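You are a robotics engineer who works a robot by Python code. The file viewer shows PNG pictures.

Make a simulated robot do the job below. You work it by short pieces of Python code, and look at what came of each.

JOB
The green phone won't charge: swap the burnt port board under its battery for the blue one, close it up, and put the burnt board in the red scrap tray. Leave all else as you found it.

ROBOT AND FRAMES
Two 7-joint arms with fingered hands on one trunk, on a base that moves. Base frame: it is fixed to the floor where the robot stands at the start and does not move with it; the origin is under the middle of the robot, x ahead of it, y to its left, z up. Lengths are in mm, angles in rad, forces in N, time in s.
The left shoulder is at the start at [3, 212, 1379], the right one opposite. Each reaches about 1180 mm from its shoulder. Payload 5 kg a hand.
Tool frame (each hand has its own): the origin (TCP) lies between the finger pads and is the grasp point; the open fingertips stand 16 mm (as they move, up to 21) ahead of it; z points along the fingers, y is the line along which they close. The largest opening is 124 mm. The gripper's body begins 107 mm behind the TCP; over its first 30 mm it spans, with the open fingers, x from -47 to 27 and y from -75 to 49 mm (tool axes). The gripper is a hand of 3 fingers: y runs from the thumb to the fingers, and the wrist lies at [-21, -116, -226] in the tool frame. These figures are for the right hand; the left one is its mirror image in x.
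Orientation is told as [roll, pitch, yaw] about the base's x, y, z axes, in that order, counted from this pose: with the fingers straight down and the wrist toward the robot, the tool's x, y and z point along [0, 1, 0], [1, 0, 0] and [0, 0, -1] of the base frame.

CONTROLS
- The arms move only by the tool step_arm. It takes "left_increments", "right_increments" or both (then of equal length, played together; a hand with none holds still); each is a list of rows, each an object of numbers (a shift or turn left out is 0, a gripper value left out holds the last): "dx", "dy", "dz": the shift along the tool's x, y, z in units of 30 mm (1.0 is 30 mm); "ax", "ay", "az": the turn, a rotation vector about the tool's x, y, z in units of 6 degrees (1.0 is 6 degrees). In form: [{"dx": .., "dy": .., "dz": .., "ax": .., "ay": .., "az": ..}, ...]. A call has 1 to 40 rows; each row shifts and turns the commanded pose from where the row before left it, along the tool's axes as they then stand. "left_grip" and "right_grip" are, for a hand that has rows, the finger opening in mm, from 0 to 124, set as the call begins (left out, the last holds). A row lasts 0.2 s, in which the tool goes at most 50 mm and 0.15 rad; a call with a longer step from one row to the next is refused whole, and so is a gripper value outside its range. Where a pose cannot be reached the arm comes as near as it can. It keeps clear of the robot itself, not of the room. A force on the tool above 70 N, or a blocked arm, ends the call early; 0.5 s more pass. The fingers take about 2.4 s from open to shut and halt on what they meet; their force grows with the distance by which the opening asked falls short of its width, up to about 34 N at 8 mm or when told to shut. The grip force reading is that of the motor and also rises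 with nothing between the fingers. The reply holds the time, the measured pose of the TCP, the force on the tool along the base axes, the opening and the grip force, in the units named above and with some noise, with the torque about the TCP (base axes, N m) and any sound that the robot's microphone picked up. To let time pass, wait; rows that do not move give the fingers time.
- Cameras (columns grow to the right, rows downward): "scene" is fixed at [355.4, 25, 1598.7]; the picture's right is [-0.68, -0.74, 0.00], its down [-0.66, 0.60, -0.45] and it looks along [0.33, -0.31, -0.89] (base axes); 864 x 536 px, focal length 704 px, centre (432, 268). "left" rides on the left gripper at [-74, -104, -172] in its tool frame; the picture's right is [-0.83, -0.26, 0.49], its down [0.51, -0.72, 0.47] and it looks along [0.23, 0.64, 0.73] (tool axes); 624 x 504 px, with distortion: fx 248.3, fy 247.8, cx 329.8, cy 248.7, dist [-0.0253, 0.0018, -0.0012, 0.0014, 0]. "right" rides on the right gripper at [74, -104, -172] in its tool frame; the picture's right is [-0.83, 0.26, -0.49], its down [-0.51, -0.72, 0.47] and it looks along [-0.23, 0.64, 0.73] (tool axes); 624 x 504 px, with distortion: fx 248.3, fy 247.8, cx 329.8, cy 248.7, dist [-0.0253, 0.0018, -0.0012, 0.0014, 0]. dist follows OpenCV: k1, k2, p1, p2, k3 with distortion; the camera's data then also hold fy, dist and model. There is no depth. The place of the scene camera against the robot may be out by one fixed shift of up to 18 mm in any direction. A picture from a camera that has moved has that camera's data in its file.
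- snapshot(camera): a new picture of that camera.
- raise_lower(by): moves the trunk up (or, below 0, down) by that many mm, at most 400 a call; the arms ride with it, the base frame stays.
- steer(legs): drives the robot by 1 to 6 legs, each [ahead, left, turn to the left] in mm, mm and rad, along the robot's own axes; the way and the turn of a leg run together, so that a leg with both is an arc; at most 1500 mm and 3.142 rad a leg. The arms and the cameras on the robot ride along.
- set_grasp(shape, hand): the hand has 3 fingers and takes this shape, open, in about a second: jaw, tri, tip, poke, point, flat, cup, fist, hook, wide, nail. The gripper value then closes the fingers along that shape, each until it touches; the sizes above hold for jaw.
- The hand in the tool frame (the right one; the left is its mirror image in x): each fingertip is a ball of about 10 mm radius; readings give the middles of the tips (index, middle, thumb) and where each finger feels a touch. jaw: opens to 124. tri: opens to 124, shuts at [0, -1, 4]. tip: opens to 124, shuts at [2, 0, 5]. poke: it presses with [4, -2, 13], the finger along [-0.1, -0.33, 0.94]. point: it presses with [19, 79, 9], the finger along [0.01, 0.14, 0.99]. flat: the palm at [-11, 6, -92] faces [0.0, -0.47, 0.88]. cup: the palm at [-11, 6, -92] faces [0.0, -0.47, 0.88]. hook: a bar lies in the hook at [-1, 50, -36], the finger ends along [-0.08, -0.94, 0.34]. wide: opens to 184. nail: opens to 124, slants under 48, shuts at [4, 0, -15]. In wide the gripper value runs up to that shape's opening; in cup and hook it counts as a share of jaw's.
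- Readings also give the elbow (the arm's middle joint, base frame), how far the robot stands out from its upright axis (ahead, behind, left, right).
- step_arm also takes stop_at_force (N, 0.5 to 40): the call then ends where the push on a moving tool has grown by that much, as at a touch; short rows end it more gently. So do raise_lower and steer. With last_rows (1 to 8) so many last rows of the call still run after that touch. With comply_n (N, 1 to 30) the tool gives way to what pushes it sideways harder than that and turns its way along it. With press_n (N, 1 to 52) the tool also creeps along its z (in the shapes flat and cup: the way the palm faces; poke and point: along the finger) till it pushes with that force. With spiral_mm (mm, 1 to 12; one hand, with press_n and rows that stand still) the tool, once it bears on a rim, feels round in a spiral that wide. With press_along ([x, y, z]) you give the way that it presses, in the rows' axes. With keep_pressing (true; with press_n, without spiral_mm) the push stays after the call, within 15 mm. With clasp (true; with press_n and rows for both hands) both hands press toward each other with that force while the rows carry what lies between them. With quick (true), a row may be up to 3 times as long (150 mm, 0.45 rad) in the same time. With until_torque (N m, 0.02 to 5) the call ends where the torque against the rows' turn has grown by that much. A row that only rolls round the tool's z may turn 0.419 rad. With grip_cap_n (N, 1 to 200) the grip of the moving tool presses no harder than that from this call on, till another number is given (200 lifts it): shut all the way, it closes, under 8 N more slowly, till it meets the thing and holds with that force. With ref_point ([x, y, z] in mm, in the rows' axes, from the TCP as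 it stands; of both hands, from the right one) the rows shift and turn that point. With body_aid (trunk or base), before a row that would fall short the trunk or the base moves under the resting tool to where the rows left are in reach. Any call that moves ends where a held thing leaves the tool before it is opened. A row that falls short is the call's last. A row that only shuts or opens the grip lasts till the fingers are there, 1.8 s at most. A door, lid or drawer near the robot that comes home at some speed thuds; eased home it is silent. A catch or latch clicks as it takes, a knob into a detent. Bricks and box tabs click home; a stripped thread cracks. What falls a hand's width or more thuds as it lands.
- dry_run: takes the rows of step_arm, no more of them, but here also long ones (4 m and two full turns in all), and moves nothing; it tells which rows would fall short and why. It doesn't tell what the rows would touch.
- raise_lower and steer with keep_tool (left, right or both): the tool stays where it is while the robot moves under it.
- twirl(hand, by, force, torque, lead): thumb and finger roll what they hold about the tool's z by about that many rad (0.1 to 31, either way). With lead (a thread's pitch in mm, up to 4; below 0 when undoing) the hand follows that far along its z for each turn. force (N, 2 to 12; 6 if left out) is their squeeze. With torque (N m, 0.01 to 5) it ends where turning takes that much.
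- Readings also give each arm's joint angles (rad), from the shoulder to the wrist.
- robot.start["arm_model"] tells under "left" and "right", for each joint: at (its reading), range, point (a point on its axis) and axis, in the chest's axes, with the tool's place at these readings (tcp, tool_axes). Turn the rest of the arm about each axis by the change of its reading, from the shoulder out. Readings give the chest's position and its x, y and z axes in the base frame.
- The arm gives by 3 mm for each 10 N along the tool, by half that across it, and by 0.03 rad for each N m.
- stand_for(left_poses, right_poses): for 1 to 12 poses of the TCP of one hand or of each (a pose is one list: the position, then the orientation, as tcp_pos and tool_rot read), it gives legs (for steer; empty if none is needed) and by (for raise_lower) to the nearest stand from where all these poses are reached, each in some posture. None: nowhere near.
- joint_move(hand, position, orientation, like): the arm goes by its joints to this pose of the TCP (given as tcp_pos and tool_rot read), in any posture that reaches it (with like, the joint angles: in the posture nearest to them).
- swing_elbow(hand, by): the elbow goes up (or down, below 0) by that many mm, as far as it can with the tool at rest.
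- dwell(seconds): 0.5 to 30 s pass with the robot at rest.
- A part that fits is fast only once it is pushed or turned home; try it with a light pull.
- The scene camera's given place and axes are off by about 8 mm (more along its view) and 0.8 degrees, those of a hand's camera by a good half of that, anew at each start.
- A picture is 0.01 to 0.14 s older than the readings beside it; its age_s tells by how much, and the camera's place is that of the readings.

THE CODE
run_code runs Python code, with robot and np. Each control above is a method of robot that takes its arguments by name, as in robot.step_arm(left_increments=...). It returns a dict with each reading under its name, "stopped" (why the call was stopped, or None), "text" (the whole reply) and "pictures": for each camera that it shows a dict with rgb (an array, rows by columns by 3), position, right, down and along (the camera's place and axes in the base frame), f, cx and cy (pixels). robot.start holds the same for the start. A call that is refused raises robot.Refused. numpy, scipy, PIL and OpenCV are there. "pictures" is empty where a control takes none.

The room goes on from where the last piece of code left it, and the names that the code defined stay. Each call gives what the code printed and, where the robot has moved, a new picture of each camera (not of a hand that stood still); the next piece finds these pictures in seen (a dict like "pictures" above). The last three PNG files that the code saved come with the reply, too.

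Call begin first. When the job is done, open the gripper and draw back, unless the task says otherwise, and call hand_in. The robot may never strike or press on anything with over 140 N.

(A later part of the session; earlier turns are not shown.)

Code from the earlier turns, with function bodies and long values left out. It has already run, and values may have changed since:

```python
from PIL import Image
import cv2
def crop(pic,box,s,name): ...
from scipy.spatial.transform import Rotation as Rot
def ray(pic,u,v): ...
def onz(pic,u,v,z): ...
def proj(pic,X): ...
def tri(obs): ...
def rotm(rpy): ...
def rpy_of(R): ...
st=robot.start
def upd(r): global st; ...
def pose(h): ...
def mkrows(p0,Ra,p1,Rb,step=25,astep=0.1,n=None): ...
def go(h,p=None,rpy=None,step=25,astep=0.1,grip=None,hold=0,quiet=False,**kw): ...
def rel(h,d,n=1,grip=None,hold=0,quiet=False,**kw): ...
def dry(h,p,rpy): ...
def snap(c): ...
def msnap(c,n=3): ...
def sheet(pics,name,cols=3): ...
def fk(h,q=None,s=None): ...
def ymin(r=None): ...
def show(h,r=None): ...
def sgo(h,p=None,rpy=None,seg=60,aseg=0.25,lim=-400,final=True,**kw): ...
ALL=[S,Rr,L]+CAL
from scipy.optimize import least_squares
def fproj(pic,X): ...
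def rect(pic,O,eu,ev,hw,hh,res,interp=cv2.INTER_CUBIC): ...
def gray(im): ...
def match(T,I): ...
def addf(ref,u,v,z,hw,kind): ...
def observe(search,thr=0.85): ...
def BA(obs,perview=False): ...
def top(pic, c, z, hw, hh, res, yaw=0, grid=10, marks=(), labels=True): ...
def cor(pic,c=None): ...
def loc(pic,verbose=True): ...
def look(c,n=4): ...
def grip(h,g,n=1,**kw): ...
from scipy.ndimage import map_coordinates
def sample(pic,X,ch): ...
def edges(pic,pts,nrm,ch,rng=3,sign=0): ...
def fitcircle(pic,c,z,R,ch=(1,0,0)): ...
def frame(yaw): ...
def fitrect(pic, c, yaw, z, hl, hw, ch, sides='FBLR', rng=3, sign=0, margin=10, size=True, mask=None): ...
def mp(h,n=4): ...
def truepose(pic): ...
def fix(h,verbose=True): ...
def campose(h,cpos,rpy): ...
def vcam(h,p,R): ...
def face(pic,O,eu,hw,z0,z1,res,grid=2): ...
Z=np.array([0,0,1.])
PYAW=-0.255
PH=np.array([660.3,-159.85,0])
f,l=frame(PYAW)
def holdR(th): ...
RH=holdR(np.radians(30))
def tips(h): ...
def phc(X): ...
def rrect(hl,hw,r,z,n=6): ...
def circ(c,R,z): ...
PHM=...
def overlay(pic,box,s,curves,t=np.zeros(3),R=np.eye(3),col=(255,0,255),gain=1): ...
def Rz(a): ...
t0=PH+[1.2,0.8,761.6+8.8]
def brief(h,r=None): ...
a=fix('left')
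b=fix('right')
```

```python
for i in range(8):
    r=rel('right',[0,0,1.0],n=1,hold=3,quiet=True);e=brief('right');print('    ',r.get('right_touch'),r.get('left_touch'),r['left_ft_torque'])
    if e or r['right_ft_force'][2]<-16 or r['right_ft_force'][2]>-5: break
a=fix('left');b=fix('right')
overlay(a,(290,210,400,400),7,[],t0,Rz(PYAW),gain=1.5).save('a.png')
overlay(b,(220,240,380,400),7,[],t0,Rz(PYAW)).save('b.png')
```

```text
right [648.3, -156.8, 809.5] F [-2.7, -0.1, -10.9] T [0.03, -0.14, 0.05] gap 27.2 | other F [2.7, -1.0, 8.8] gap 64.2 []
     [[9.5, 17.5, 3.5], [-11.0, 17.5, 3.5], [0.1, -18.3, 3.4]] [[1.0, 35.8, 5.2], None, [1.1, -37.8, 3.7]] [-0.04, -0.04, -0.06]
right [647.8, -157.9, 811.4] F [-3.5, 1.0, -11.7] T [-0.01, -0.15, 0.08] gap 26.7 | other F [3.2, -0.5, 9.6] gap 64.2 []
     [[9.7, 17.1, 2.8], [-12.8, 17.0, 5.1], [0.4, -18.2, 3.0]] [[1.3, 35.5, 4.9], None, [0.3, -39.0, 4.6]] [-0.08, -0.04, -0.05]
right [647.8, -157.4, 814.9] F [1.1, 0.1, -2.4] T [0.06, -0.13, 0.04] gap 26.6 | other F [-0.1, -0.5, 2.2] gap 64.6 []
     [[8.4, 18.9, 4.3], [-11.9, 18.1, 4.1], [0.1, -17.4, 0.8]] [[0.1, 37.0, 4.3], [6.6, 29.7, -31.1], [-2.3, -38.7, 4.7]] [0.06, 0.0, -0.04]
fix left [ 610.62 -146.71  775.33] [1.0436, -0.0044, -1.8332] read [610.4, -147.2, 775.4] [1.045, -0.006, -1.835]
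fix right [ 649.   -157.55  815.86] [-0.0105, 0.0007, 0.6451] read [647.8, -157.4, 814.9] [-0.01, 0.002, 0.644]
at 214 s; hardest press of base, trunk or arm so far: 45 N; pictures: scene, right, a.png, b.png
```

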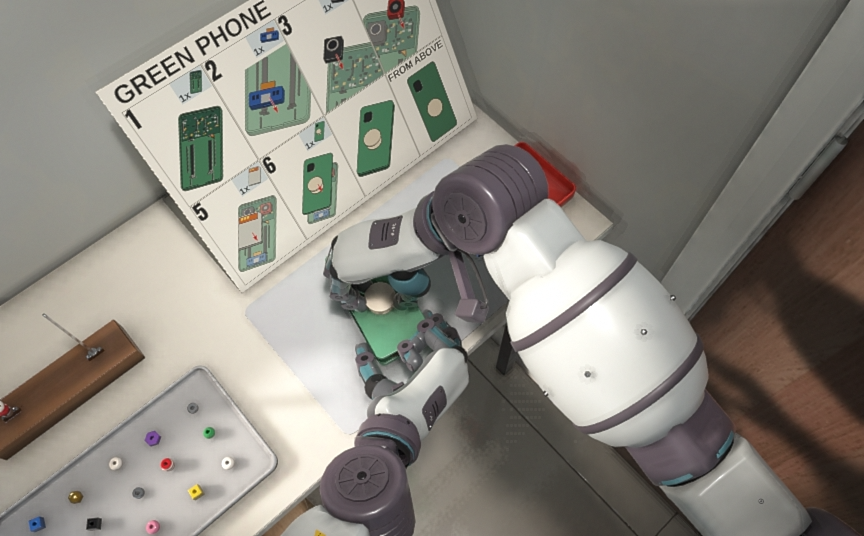

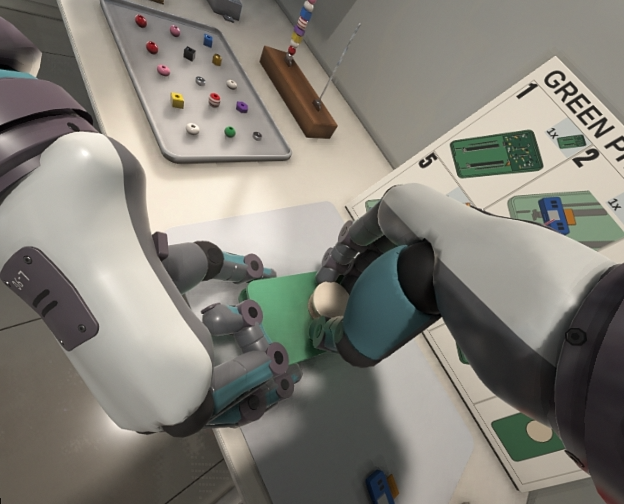

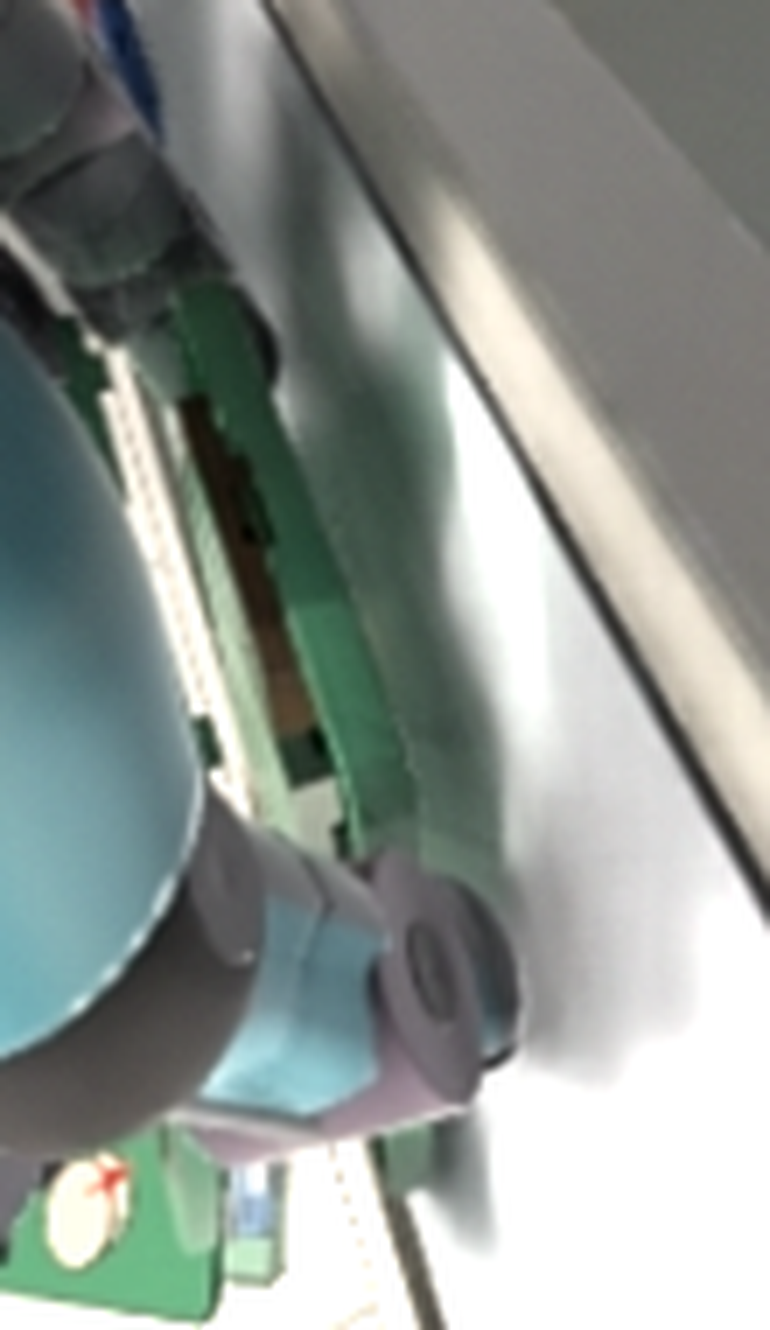

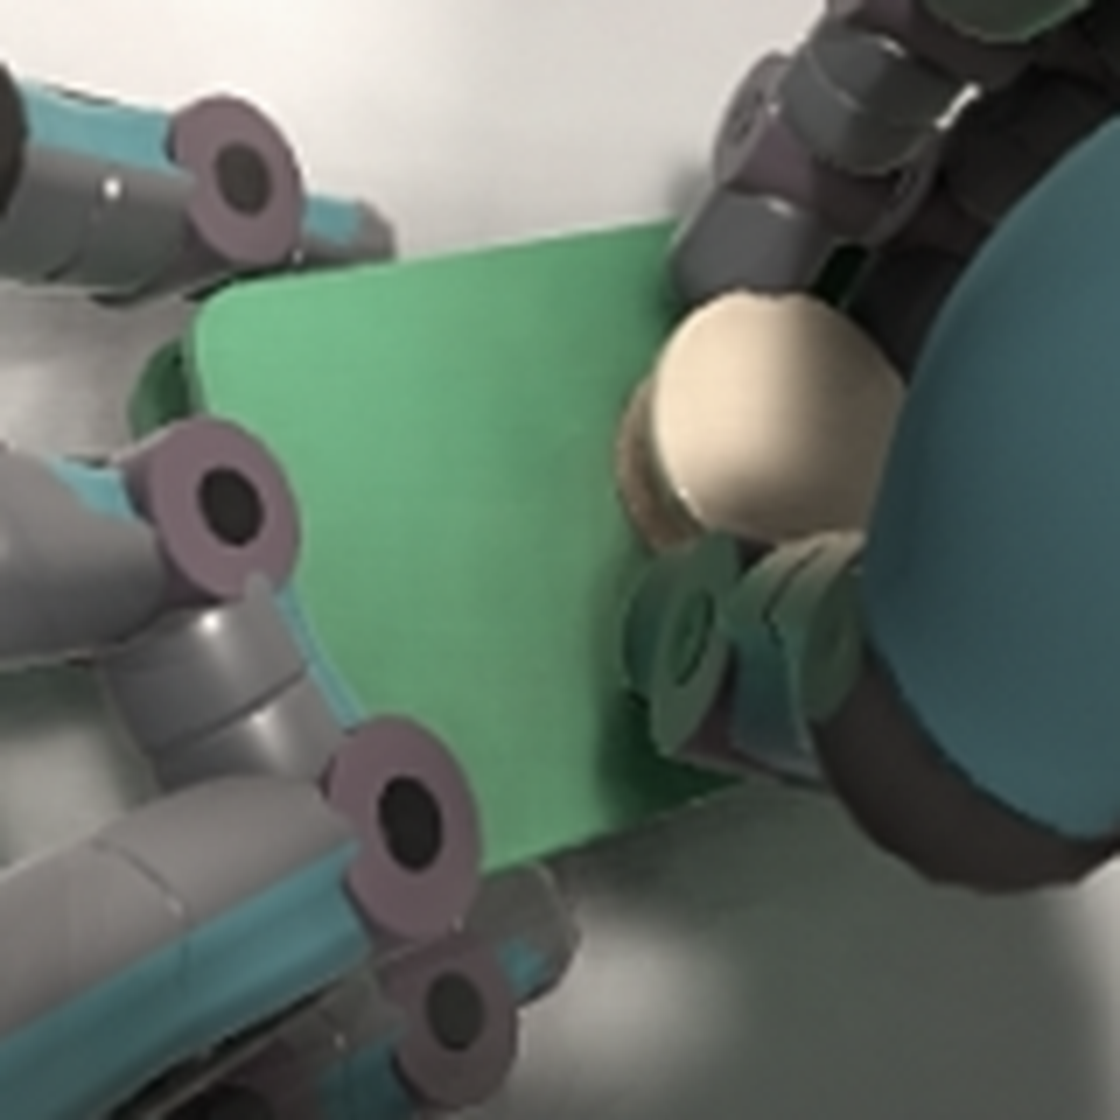

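```python
rel('right',8*f,n=5,hold=1,stop_at_force=5)
rel('right',17*f+4*Z,n=6,hold=1,stop_at_force=4)
r=grip('right',0,2,grip_cap_n=20)
rel('right',8*f+40*Z,n=8,hold=1,stop_at_force=4)
a=fix('left');b=fix('right')
overlay(a,(290,210,400,420),6,[],t0,Rz(PYAW),gain=1.5).save('a.png')
```

```text
right t 215.2 pos [655.8, -160.5, 816.4] rot [-0.009, 0.007, 0.642] F [-0.4, -0.3, 0.1] T [0.01, 0.01, -0.01] gap 26.4 gf 34.0 ymin -332 stop None
   | left_touch: [[-0.2, 36.2, 4.1], -, [-2.9, -38.1, 4.7]]
   | right_touch: [[7.9, 19.0, 5.1], [-11.4, 17.0, 3.6], [-0.6, -17.9, 2.9]]
right t 216.8 pos [672.3, -163.0, 820.6] rot [-0.009, 0.007, 0.642] F [-0.3, -0.2, 0.0] T [0.04, 0.01, 0.0] gap 26.4 gf 33.7 ymin -335 stop None
   | left_touch: [[-0.2, 36.3, 5.2], -, [-1.3, -37.7, 3.7]]
   | right_touch: [[7.8, 19.3, 4.3], [-11.1, 17.1, 4.1], [-0.3, -17.7, 2.4]]
right t 219.8 pos [679.3, -164.3, 859.7] rot [-0.009, 0.007, 0.642] F [0.1, 0.2, 0.0] T [0.03, 0.02, 0.02] gap 28.9 gf 19.7 ymin -337 stop None
   | left_touch: [[0.0, 36.7, 5.4], -, [0.5, -36.7, 4.7]]
   | right_touch: [[8.9, 19.1, 5.2], [-10.4, 17.6, 4.6], [1.2, -18.2, 3.1]]
fix left [ 611.52 -146.58  775.02] [1.0433, -0.007, -1.8329] read [610.9, -146.8, 775.7] [1.043, -0.007, -1.834]
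fix right [ 680.49 -165.06  860.27] [-0.0081, 0.0056, 0.6437] read [679.3, -164.3, 859.7] [-0.009, 0.007, 0.642]
at 220 s; hardest press of base, trunk or arm so far: 45 N; pictures: scene, right, a.png
```

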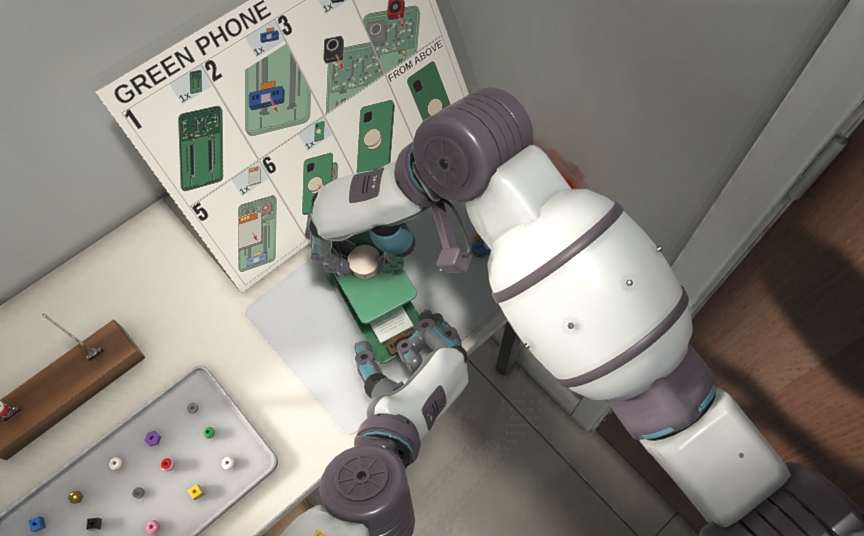

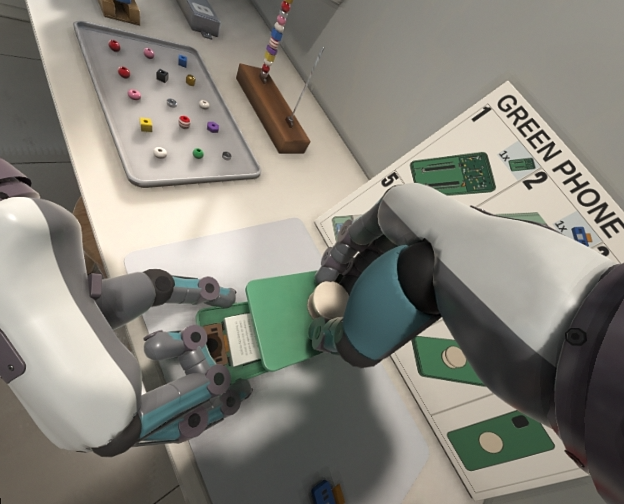

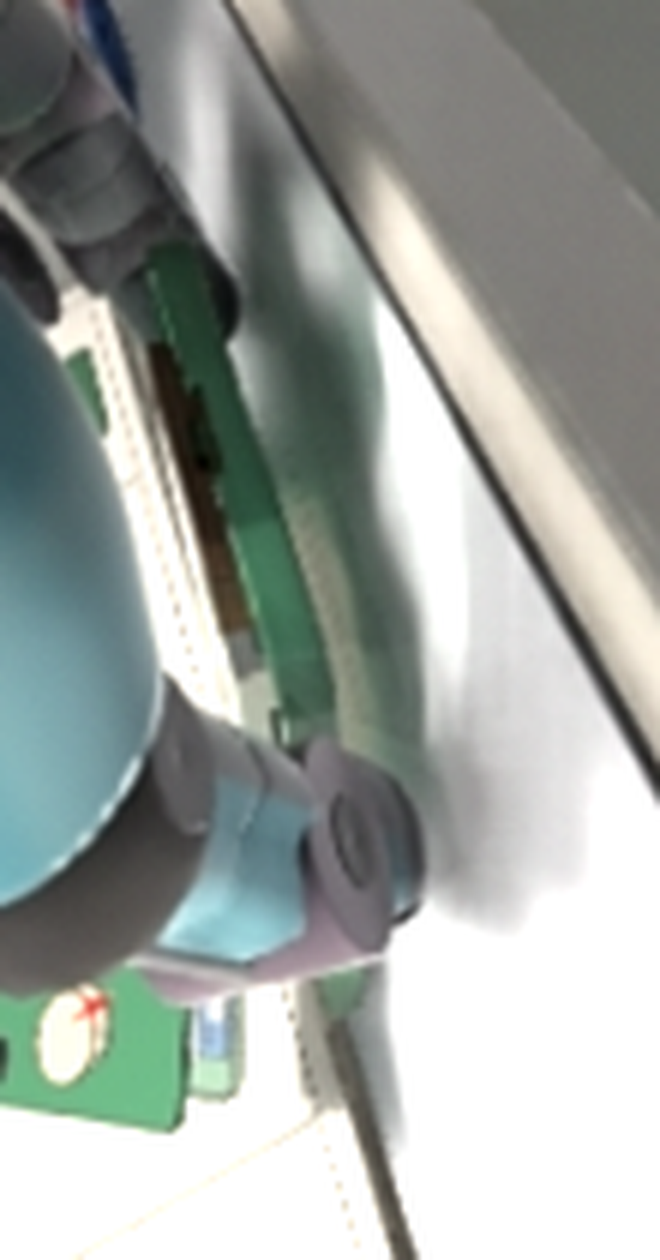

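```python
rel('left',[0,0,-3],n=6,stop_at_force=2.5)
for cap in (12,5,2,1):
    r=grip('left',0,4,grip_cap_n=cap);brief('left');print('   ',r.get('left_touch'),r['left_grasp_force'])
r=grip('left',78,5);brief('left');print(r.get('left_touch'))
r=grip('left',95,3,grip_cap_n=200);brief('left')
a=fix('left')
overlay(a,(290,210,400,420),6,[],t0,Rz(PYAW),gain=1.5).save('a.png')
Image.fromarray(top(ALL[0],[670,-240],761.6,300,150,0.4,0,grid=20)).save('b.png')
```

```text
left t 221.2 pos [612.7, -147.7, 774.6] rot [1.043, -0.007, -1.835] F [-0.6, -0.4, -0.3] T [0.06, 0.02, 0.04] gap 64.6 gf 27.4 ymin -337 stop None
   | left_touch: [[0.4, 37.3, 4.7], -, [1.6, -37.9, 4.2]]
   | right_touch: [[8.8, 20.0, 5.3], [-11.0, 18.1, 4.0], [0.7, -17.9, 2.5]]
left [612.6, -148.0, 774.7] F [0.2, -0.9, 0.3] T [0.13, -0.05, -0.06] gap 66.7 | other F [-0.3, 0.3, 0.0] gap 28.9 []
    [[0.0, 36.8, 5.9], None, [0.4, -39.1, 5.0]] 12.6
left [612.5, -148.0, 774.8] F [-0.9, -0.9, 0.4] T [0.08, -0.04, -0.03] gap 69.3 | other F [0.1, -0.1, -0.1] gap 28.9 []
    [[-0.2, 37.0, 5.0], None, [-1.0, -39.9, 6.3]] 4.9
left [612.6, -148.0, 774.8] F [-0.2, -0.9, 0.6] T [0.09, -0.03, 0.0] gap 69.3 | other F [0.1, -0.1, -0.5] gap 28.8 []
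    [[0.1, 37.9, 5.5], None, [-0.6, -41.6, 6.5]] 2.2
left [612.6, -147.8, 774.7] F [0.6, -0.4, -0.1] T [0.08, -0.05, -0.04] gap 70.0 | other F [-0.7, -0.1, 0.9] gap 28.8 []
    [[-0.5, 36.8, 5.0], None, [-1.2, -41.8, 7.3]] 0.8
left [612.6, -147.7, 774.7] F [0.6, 0.4, -0.2] T [0.0, -0.04, -0.02] gap 78.0 | other F [-0.2, 0.8, 0.0] gap 29.5 []
None
left [612.6, -147.8, 774.8] F [-0.4, 0.2, 0.2] T [-0.01, -0.02, 0.0] gap 95.4 | other F [0.0, 0.6, -0.2] gap 29.6 []
fix left [ 610.83 -146.86  773.62] [1.043, -0.0067, -1.8326] read [612.6, -147.8, 774.8] [1.044, -0.006, -1.833]
at 229 s; hardest press of base, trunk or arm so far: 45 N; pictures: scene, left, a.png, b.png
```

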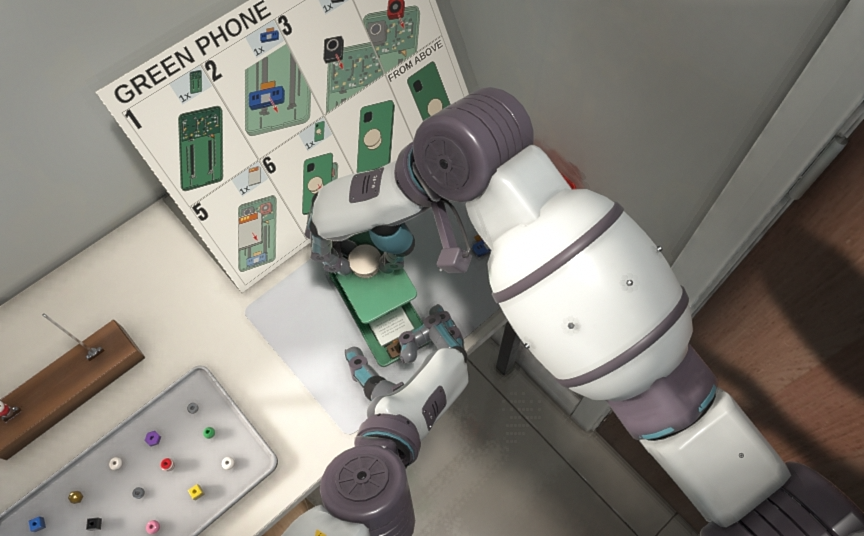

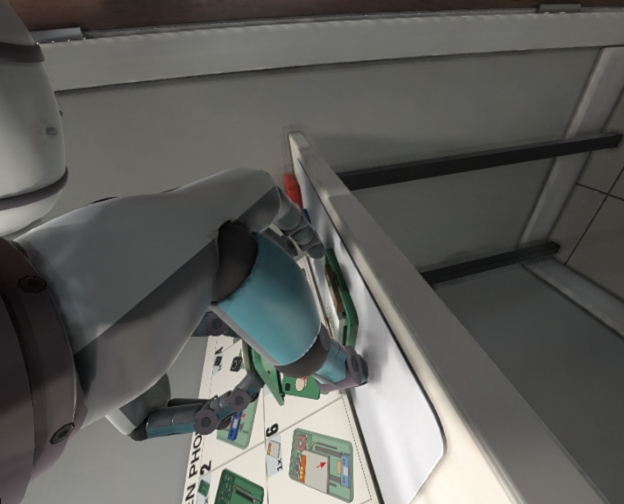

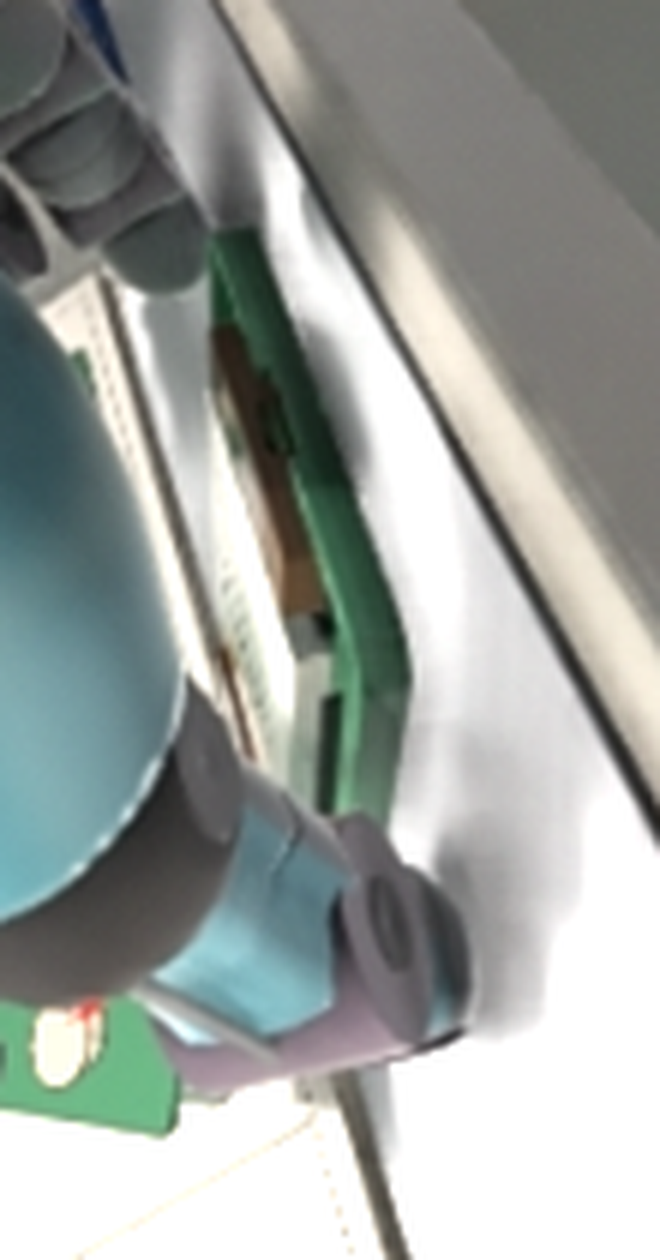

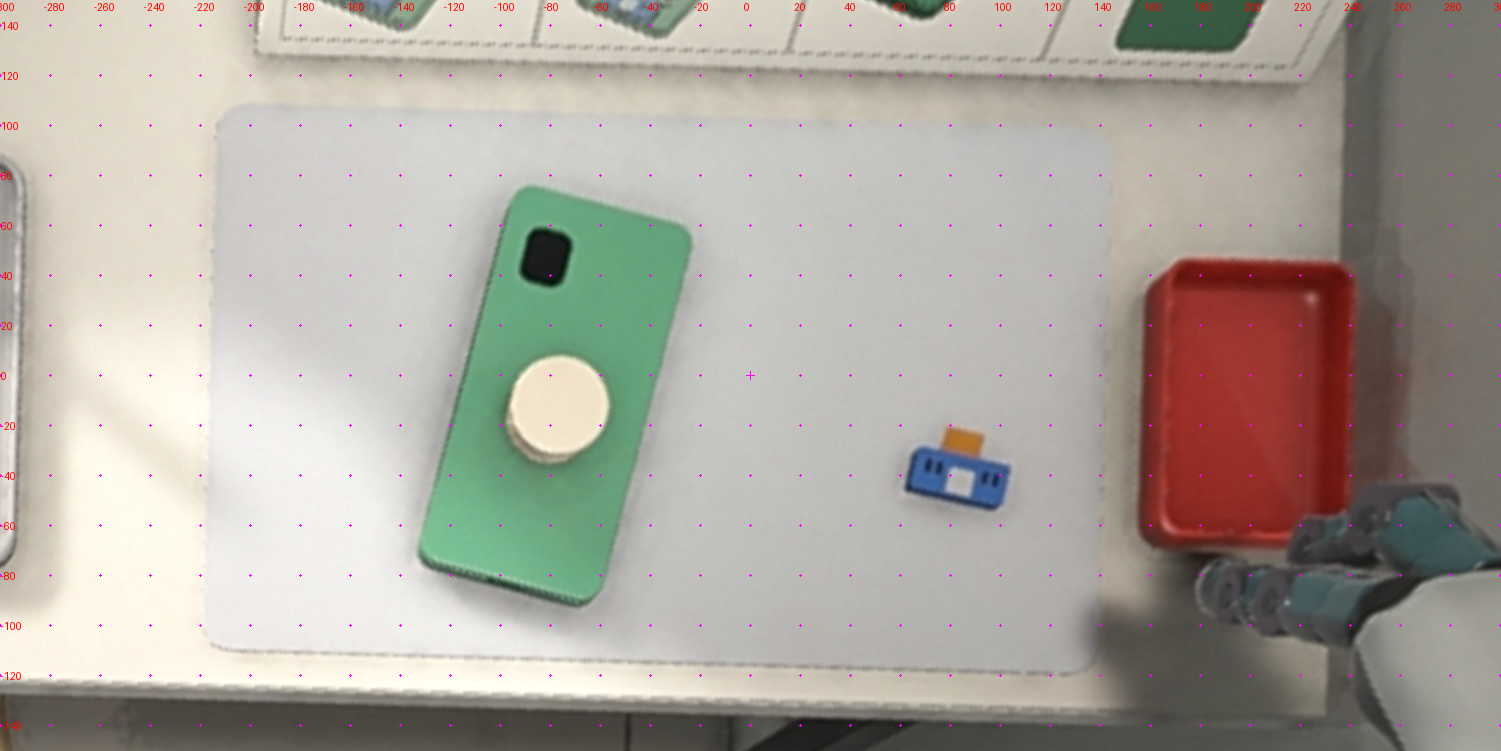

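```python
rel('left',20*Z-10*f,n=4,stop_at_force=4)
rel('left',25*Z-45*f,n=4)
sgo('left',[540,30,880],RH)
grip('left',20,3)
sgo('left',[620,110,890],[0,-0.3,-0.6])
b=fix('right')
s1=msnap('scene');a=look('left')
crop(a,(400,80,624,300),5,'a.png')
```

```text
left t 230.2 pos [603.1, -145.3, 793.3] rot [1.044, -0.007, -1.833] F [-0.6, 0.4, -0.3] T [-0.01, -0.05, 0.01] gap 94.9 gf 0.0 ymin -337 stop None
   | right_touch: [[8.0, 19.0, 6.0], [-10.3, 17.0, 2.8], [0.2, -19.3, 1.6]]
left t 231.5 pos [559.1, -133.2, 819.6] rot [1.044, -0.006, -1.833] F [0.3, -0.4, -0.1] T [0.03, 0.02, -0.02] gap 94.9 gf 0.1 ymin -337 stop None
   | right_touch: [[8.3, 19.2, 5.5], [-11.2, 17.4, 3.2], [-0.2, -18.9, 2.1]]
left t 234.8 pos [540.8, 26.6, 879.1] rot [1.047, 0.0, -1.827] F [-0.6, -0.4, -1.2] T [0.0, -0.04, 0.0] gap 94.9 gf 0.1 ymin -338 stop None
   | right_touch: [[8.2, 20.2, 5.8], [-11.4, 18.4, 2.8], [0.3, -18.4, 2.0]]
left t 244.4 pos [621.5, 109.1, 888.8] rot [0.0, -0.306, -0.6] F [-0.7, -0.3, 0.2] T [0.0, 0.02, 0.02] gap 17.5 gf 0.0 ymin -337 stop None
   | right_touch: [[8.6, 20.0, 6.6], [-10.6, 17.4, 3.7], [0.5, -18.5, 2.0]]
fix right [ 680.09 -164.89  860.61] [-0.0071, 0.0059, 0.6431] read [679.5, -164.4, 860.6] [-0.008, 0.004, 0.642]
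loc n 28 med px 0.03 [ 0.28 -0.23 -0.32] [-0.01  0.19  0.09]
at 244 s; hardest press of base, trunk or arm so far: 45 N; pictures: scene, left, a.png
```

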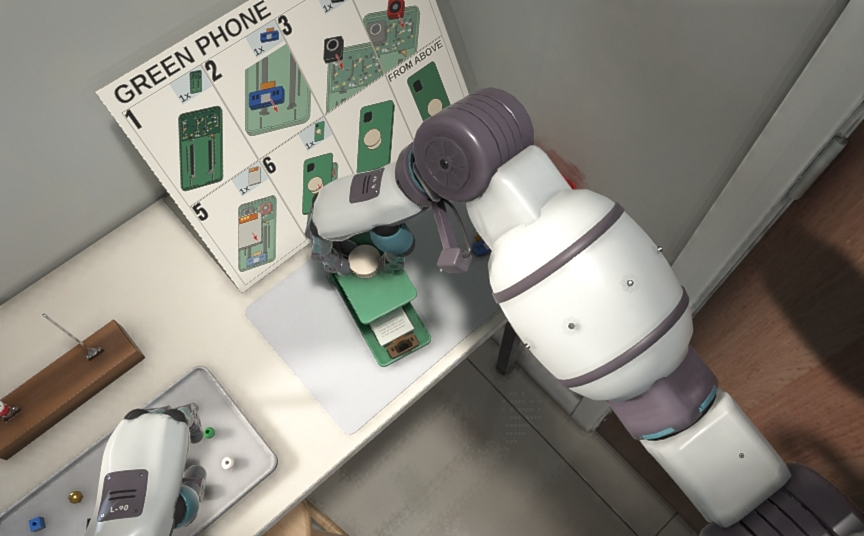

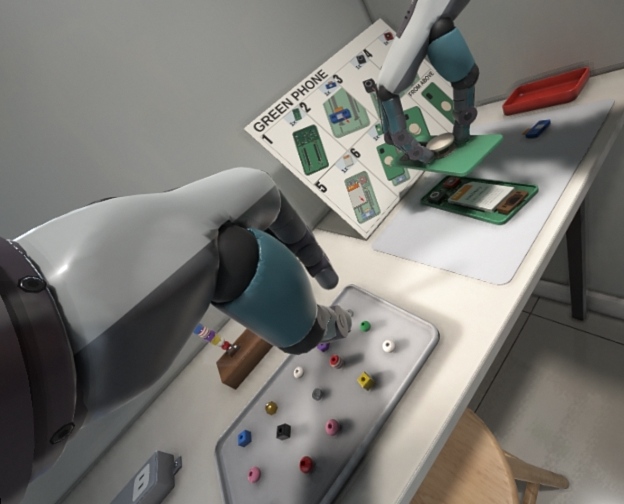

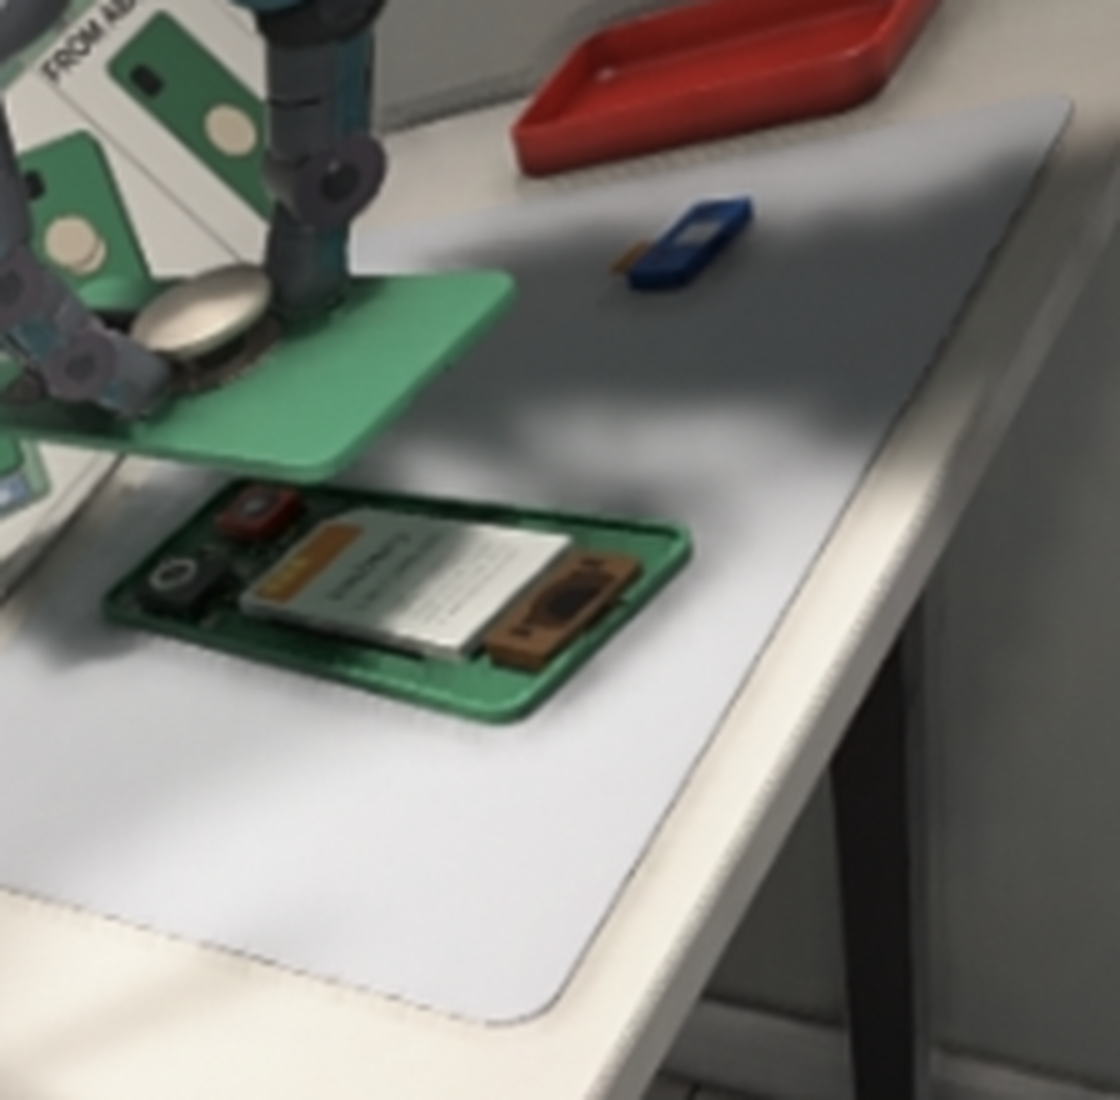

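```python
def fitpose(t,R,items,prior=(3,0.1),iters=3,rng=4,free=(0,1,2,3,4,5),verbose=True):
    # items: (pic, A, B, n, ch, sign): straight model edges A->B (object frame); sign: of the brightness change to the right of A->B in the picture, 0 any
    t=np.array(t,float);R=np.array(R,float)
    for it in range(iters):
        obs=[]
        for pic,pts,tans,ch,sg in items:
            q=cor(pic);X=pts@R.T+t;uv=fproj(q,X);tv=fproj(q,X+.5*tans@R.T)-uv;tv/=np.linalg.norm(tv,axis=1)[:,None]
            n=np.stack([-tv[:,1],tv[:,0]],1);s=np.arange(-rng,rng+1e-6,.05)
            im=pic['rgb'].astype(float)@np.array(ch,float)
            P_=uv[:,None,:]+s[None,:,None]*n[:,None,:]
            v=map_coordinates(im,[P_[...,1],P_[...,0]],order=3,mode='nearest')
            gd=np.gradient(cv2.GaussianBlur(v,(0,1),6),axis=1);gd=np.abs(gd) if sg==0 else gd*sg
            obs.append((q,pts,uv+s[gd.argmax(1)][:,None]*n,n))
        def res(x):
            y=np.zeros(6);y[list(free)]=x
            R2=Rot.from_rotvec(y[3:]).as_matrix()@R;t2=t+y[:3]
            return np.concatenate([((fproj(q,p@R2.T+t2)-u)*n).sum(1)/.2 for q,p,u,n in obs]+[y[:3]/prior[0],y[3:]/prior[1]])
        r=least_squares(res,np.zeros(len(free)),loss='cauchy',f_scale=2 if it else 6,x_scale=np.array([1,1,1,.02,.02,.02])[list(free)])
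        y=np.zeros(6);y[list(free)]=r.x;R=Rot.from_rotvec(y[3:]).as_matrix()@R;t=t+y[:3];rng=max(1.5,rng*.6)
    if verbose: print('pose',t,np.round(Rot.from_matrix(R).as_euler('xyz'),4).tolist(),'med px %.2f'%(np.median(np.abs(r.fun[:-6]))*.2))
    return t,R
def seg(pic,A,B,n=12,ch=(1,0,0),sg=0):
    A=np.array(A,float);B=np.array(B,float);d=(B-A)/np.linalg.norm(B-A)
    return (pic,A+np.linspace(0,1,n)[:,None]*(B-A),np.tile(d,(n,1)),ch,sg)
def arc(pic,c,R,z,a0,a1,n=16,ch=(1,0,0),sg=0):
    a=np.radians(np.linspace(a0,a1,n));return (pic,np.stack([c[0]+R*np.cos(a),c[1]+R*np.sin(a),z+0*a],1),np.stack([-np.sin(a),np.cos(a),0*a],1),ch,sg)
# cover frame: origin at the middle of its top face
COVM=[rrect(76.4,36.75,8,0),rrect(76.4,36.75,8,-5.3),circ((-11.7,0),18.85,17.2)]
Rc=Rz(PYAW)@Rot.from_euler('x',-0.15).as_matrix();tc=pose('right')[0]+[0,0,1]-Rc@[-11.7,0,17.2]
overlay(a,(385,110,520,200),8,COVM,tc,Rc).save('a.png')
overlay(b,(220,240,380,400),6,COVM,tc,Rc).save('b.png')
overlay(s1,(310,220,440,350),7,COVM,tc,Rc).save('c.png')
```

```text
at 244 s; hardest press of base, trunk or arm so far: 45 N; pictures: a.png, b.png, c.png
```

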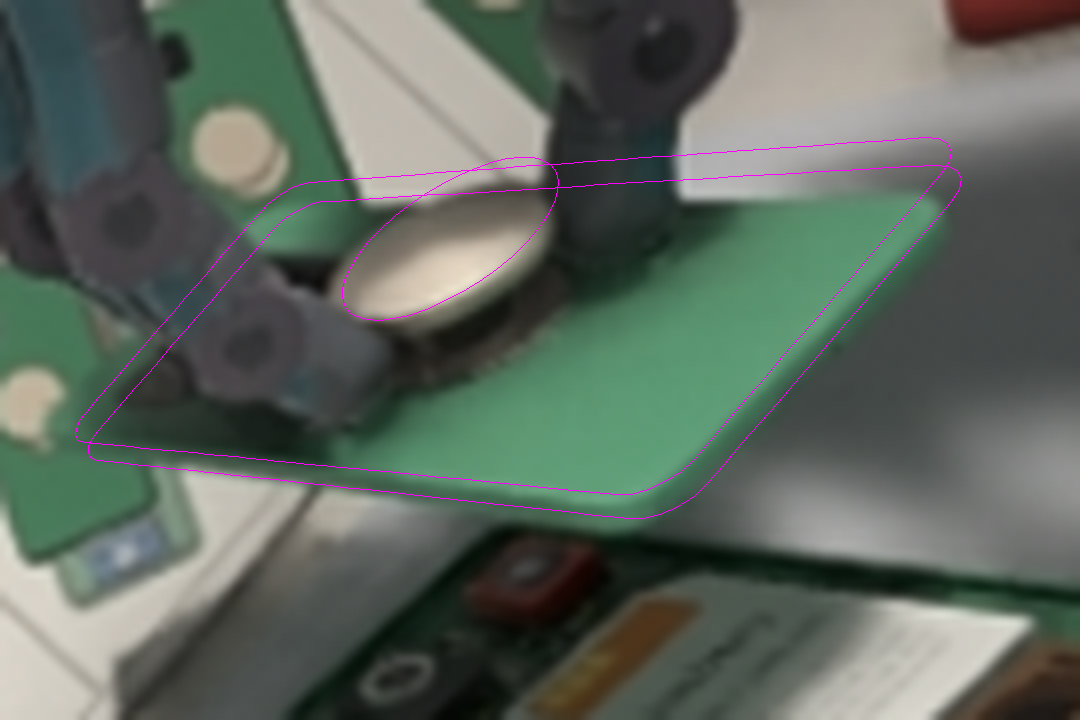

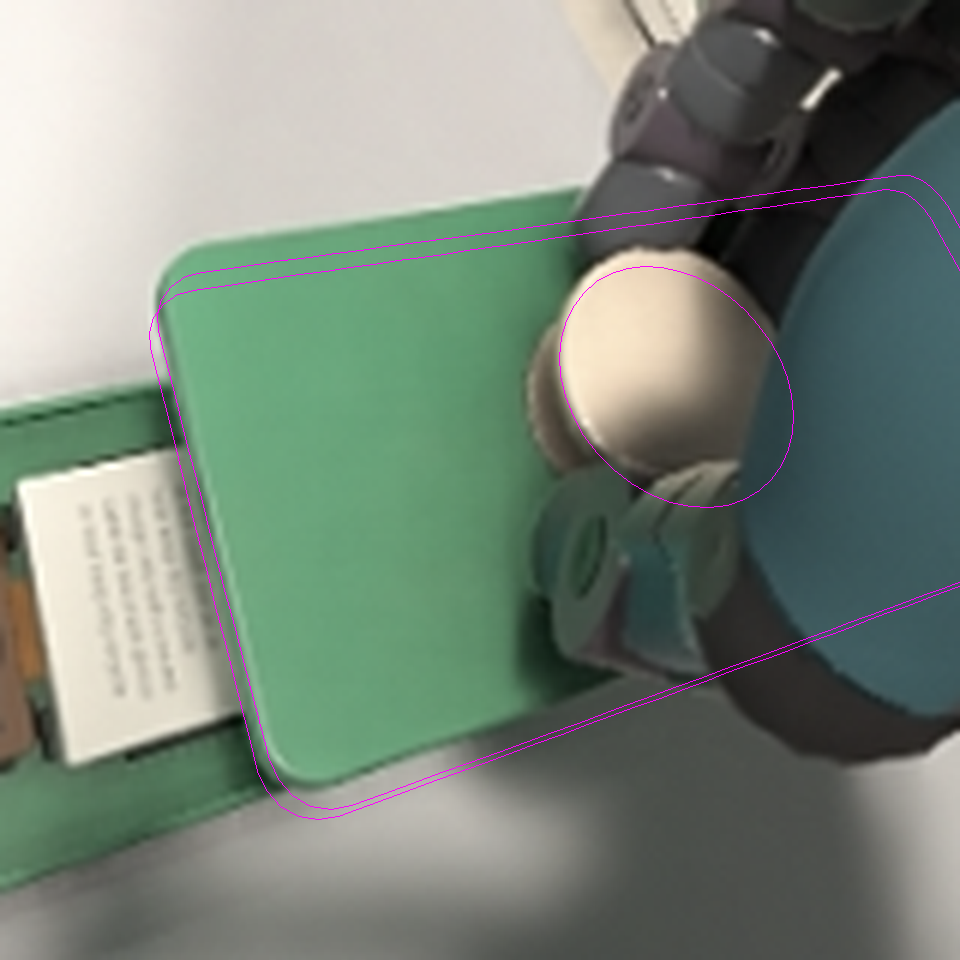

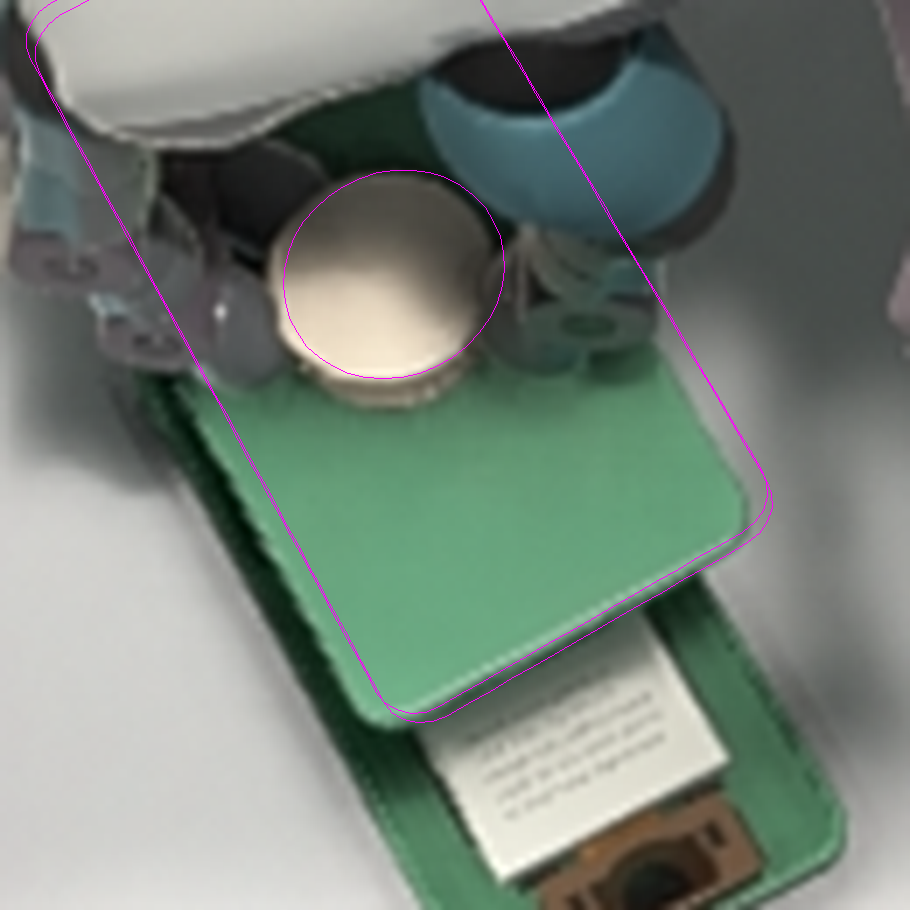

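```python
Rc=Rz(PYAW)@Rot.from_euler('xy',[-0.02,-0.03]).as_matrix();tc=pose('right')[0]+[0,1.5,-0.5]-Rc@[-11.7,0,17.2]
G=(-1,2,-1)
items=[seg(a,(-68,-36.75,0),(-35,-36.75,0),ch=G),seg(a,(-60,36.75,-5.3),(30,36.75,-5.3),ch=G),
 seg(b,(-68,36.75,0),(-15,36.75,0),ch=G),seg(b,(-68,-36.75,0),(-35,-36.75,0),ch=G),arc(b,(-11.7,0),18.85,17.2,60,190),
 seg(s1,(-68,-36.75,0),(-45,-36.75,0),ch=G),arc(s1,(-11.7,0),18.85,17.2,90,180),seg(s1,(-76.4,-18,-5.3),(-76.4,18,-5.3),ch=G)]
tc,Rc=fitpose(tc,Rc,items,rng=3)
overlay(a,(385,110,520,200),8,COVM,tc,Rc).save('a.png')
overlay(b,(220,240,380,400),6,COVM,tc,Rc).save('b.png')
```

```text
pose [ 693.64 -166.76  844.22] [-0.0301, -0.0496, -0.2425] med px 0.20
at 244 s; hardest press of base, trunk or arm so far: 45 N; pictures: a.png, b.png
```

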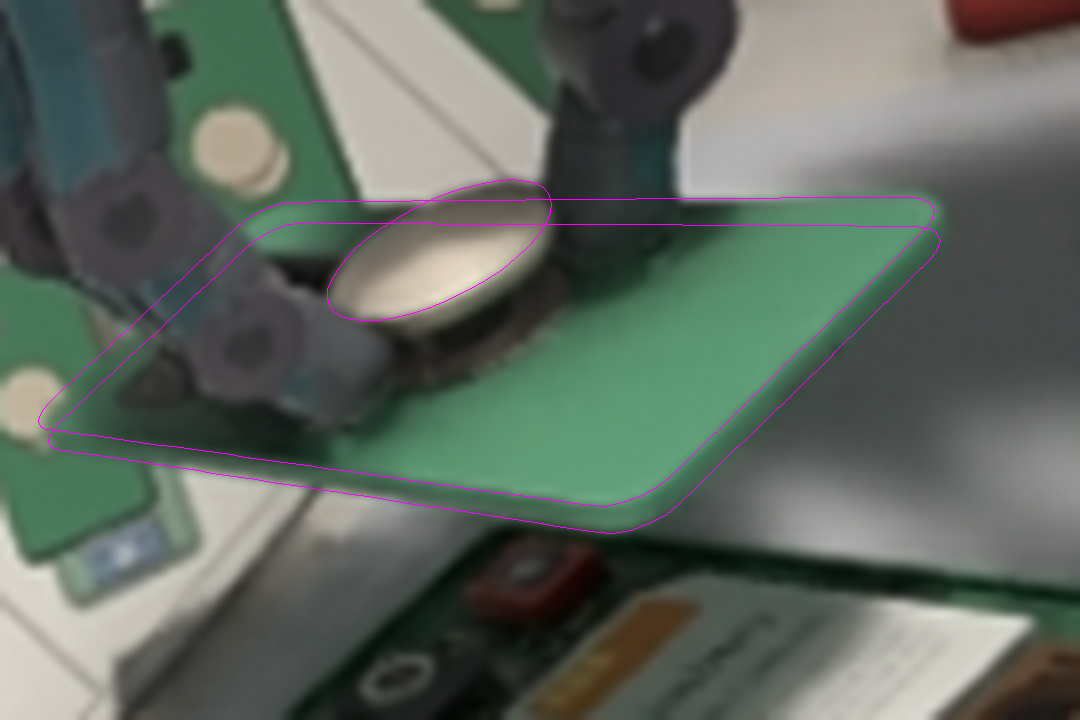

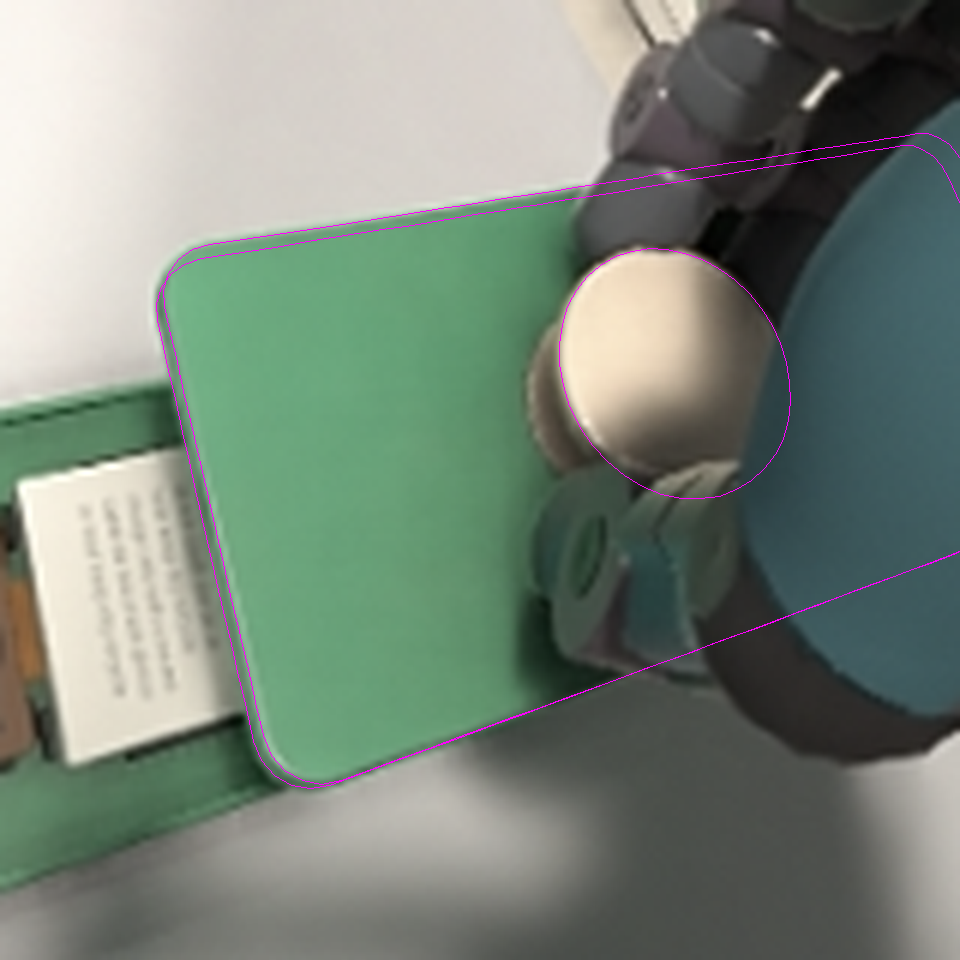

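```python
def inhand(h,t,R):
    p,Rh=pose(h);return Rh.T@(t-p),Rh.T@R
def toolfor(ih,t,R):
    Rh=R@ih[1].T;return np.array(t,float)-Rh@ih[0],Rh
IH=inhand('right',tc,Rc)
p,Rh=toolfor(IH,[688,-68,767],Rz(-0.24));print(p,rpy_of(Rh))
sgo('right',p+Z*60,Rh)
go('right',p+Z*10,Rh,step=8,stop_at_force=3)
rel('right',[0,0,-14],n=20,stop_at_force=2.5);mp('right',2);show('right')
b=fix('right');a=look('left')
crop(a,(350,130,560,300),6,'a.png')
```

```text
[675.13 -66.86 784.  ] [0.05 0.01 0.65]
right t 246.6 pos [674.1, -68.8, 845.7] rot [0.057, 0.009, 0.648] F [-0.6, 0.0, -1.1] T [-0.01, 0.0, 0.02] gap 29.2 gf 20.0 ymin -276 stop None
   | right_touch: [[8.0, 20.2, 6.3], [-10.6, 17.6, 3.2], [-0.8, -17.6, 1.9]]
right t 249.1 pos [676.3, -66.4, 792.8] rot [0.05, 0.015, 0.642] F [-0.3, -0.5, -0.8] T [0.0, -0.01, -0.02] gap 28.8 gf 20.2 ymin -275 stop None
   | right_touch: [[7.6, 20.2, 6.1], [-10.7, 17.4, 3.4], [1.3, -18.2, 1.9]]
right t 252.4 pos [675.4, -66.7, 788.0] rot [0.048, 0.016, 0.64] F [0.0, 0.1, 0.1] T [-0.02, 0.0, -0.01] gap 28.9 gf 20.1 ymin -275 stop stopped in row 14 (right hand): the force on the tool changed by as much as was asked; the commanded pose now lies on the row's line, as far along as the tool got
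   | right_touch: [[7.9, 19.4, 6.0], [-11.2, 18.6, 2.5], [-0.2, -18.7, 2.6]]
right t 253.5 pos [676.8, -66.1, 788.45] rot [0.048, 0.017, 0.64] F [0.6, -0.05, -0.65] T [0.01, 0.03, 0.0] gap 28.9 gf 20.4 ymin -275 stop None
   | right_touch: [[8.4, 20.3, 5.9], [-11.7, 17.6, 2.9], [-0.4, -18.3, 3.1]]
fix right [677.18 -66.57 789.6 ] [0.0497, 0.0162, 0.641] read [676.8, -66.1, 788.45] [0.048, 0.017, 0.64]
loc n 20 med px 0.03 [0.5  0.38 0.02] [-0.04  0.12  0.  ]
at 253 s; hardest press of base, trunk or arm so far: 45 N; pictures: scene, right, a.png
```

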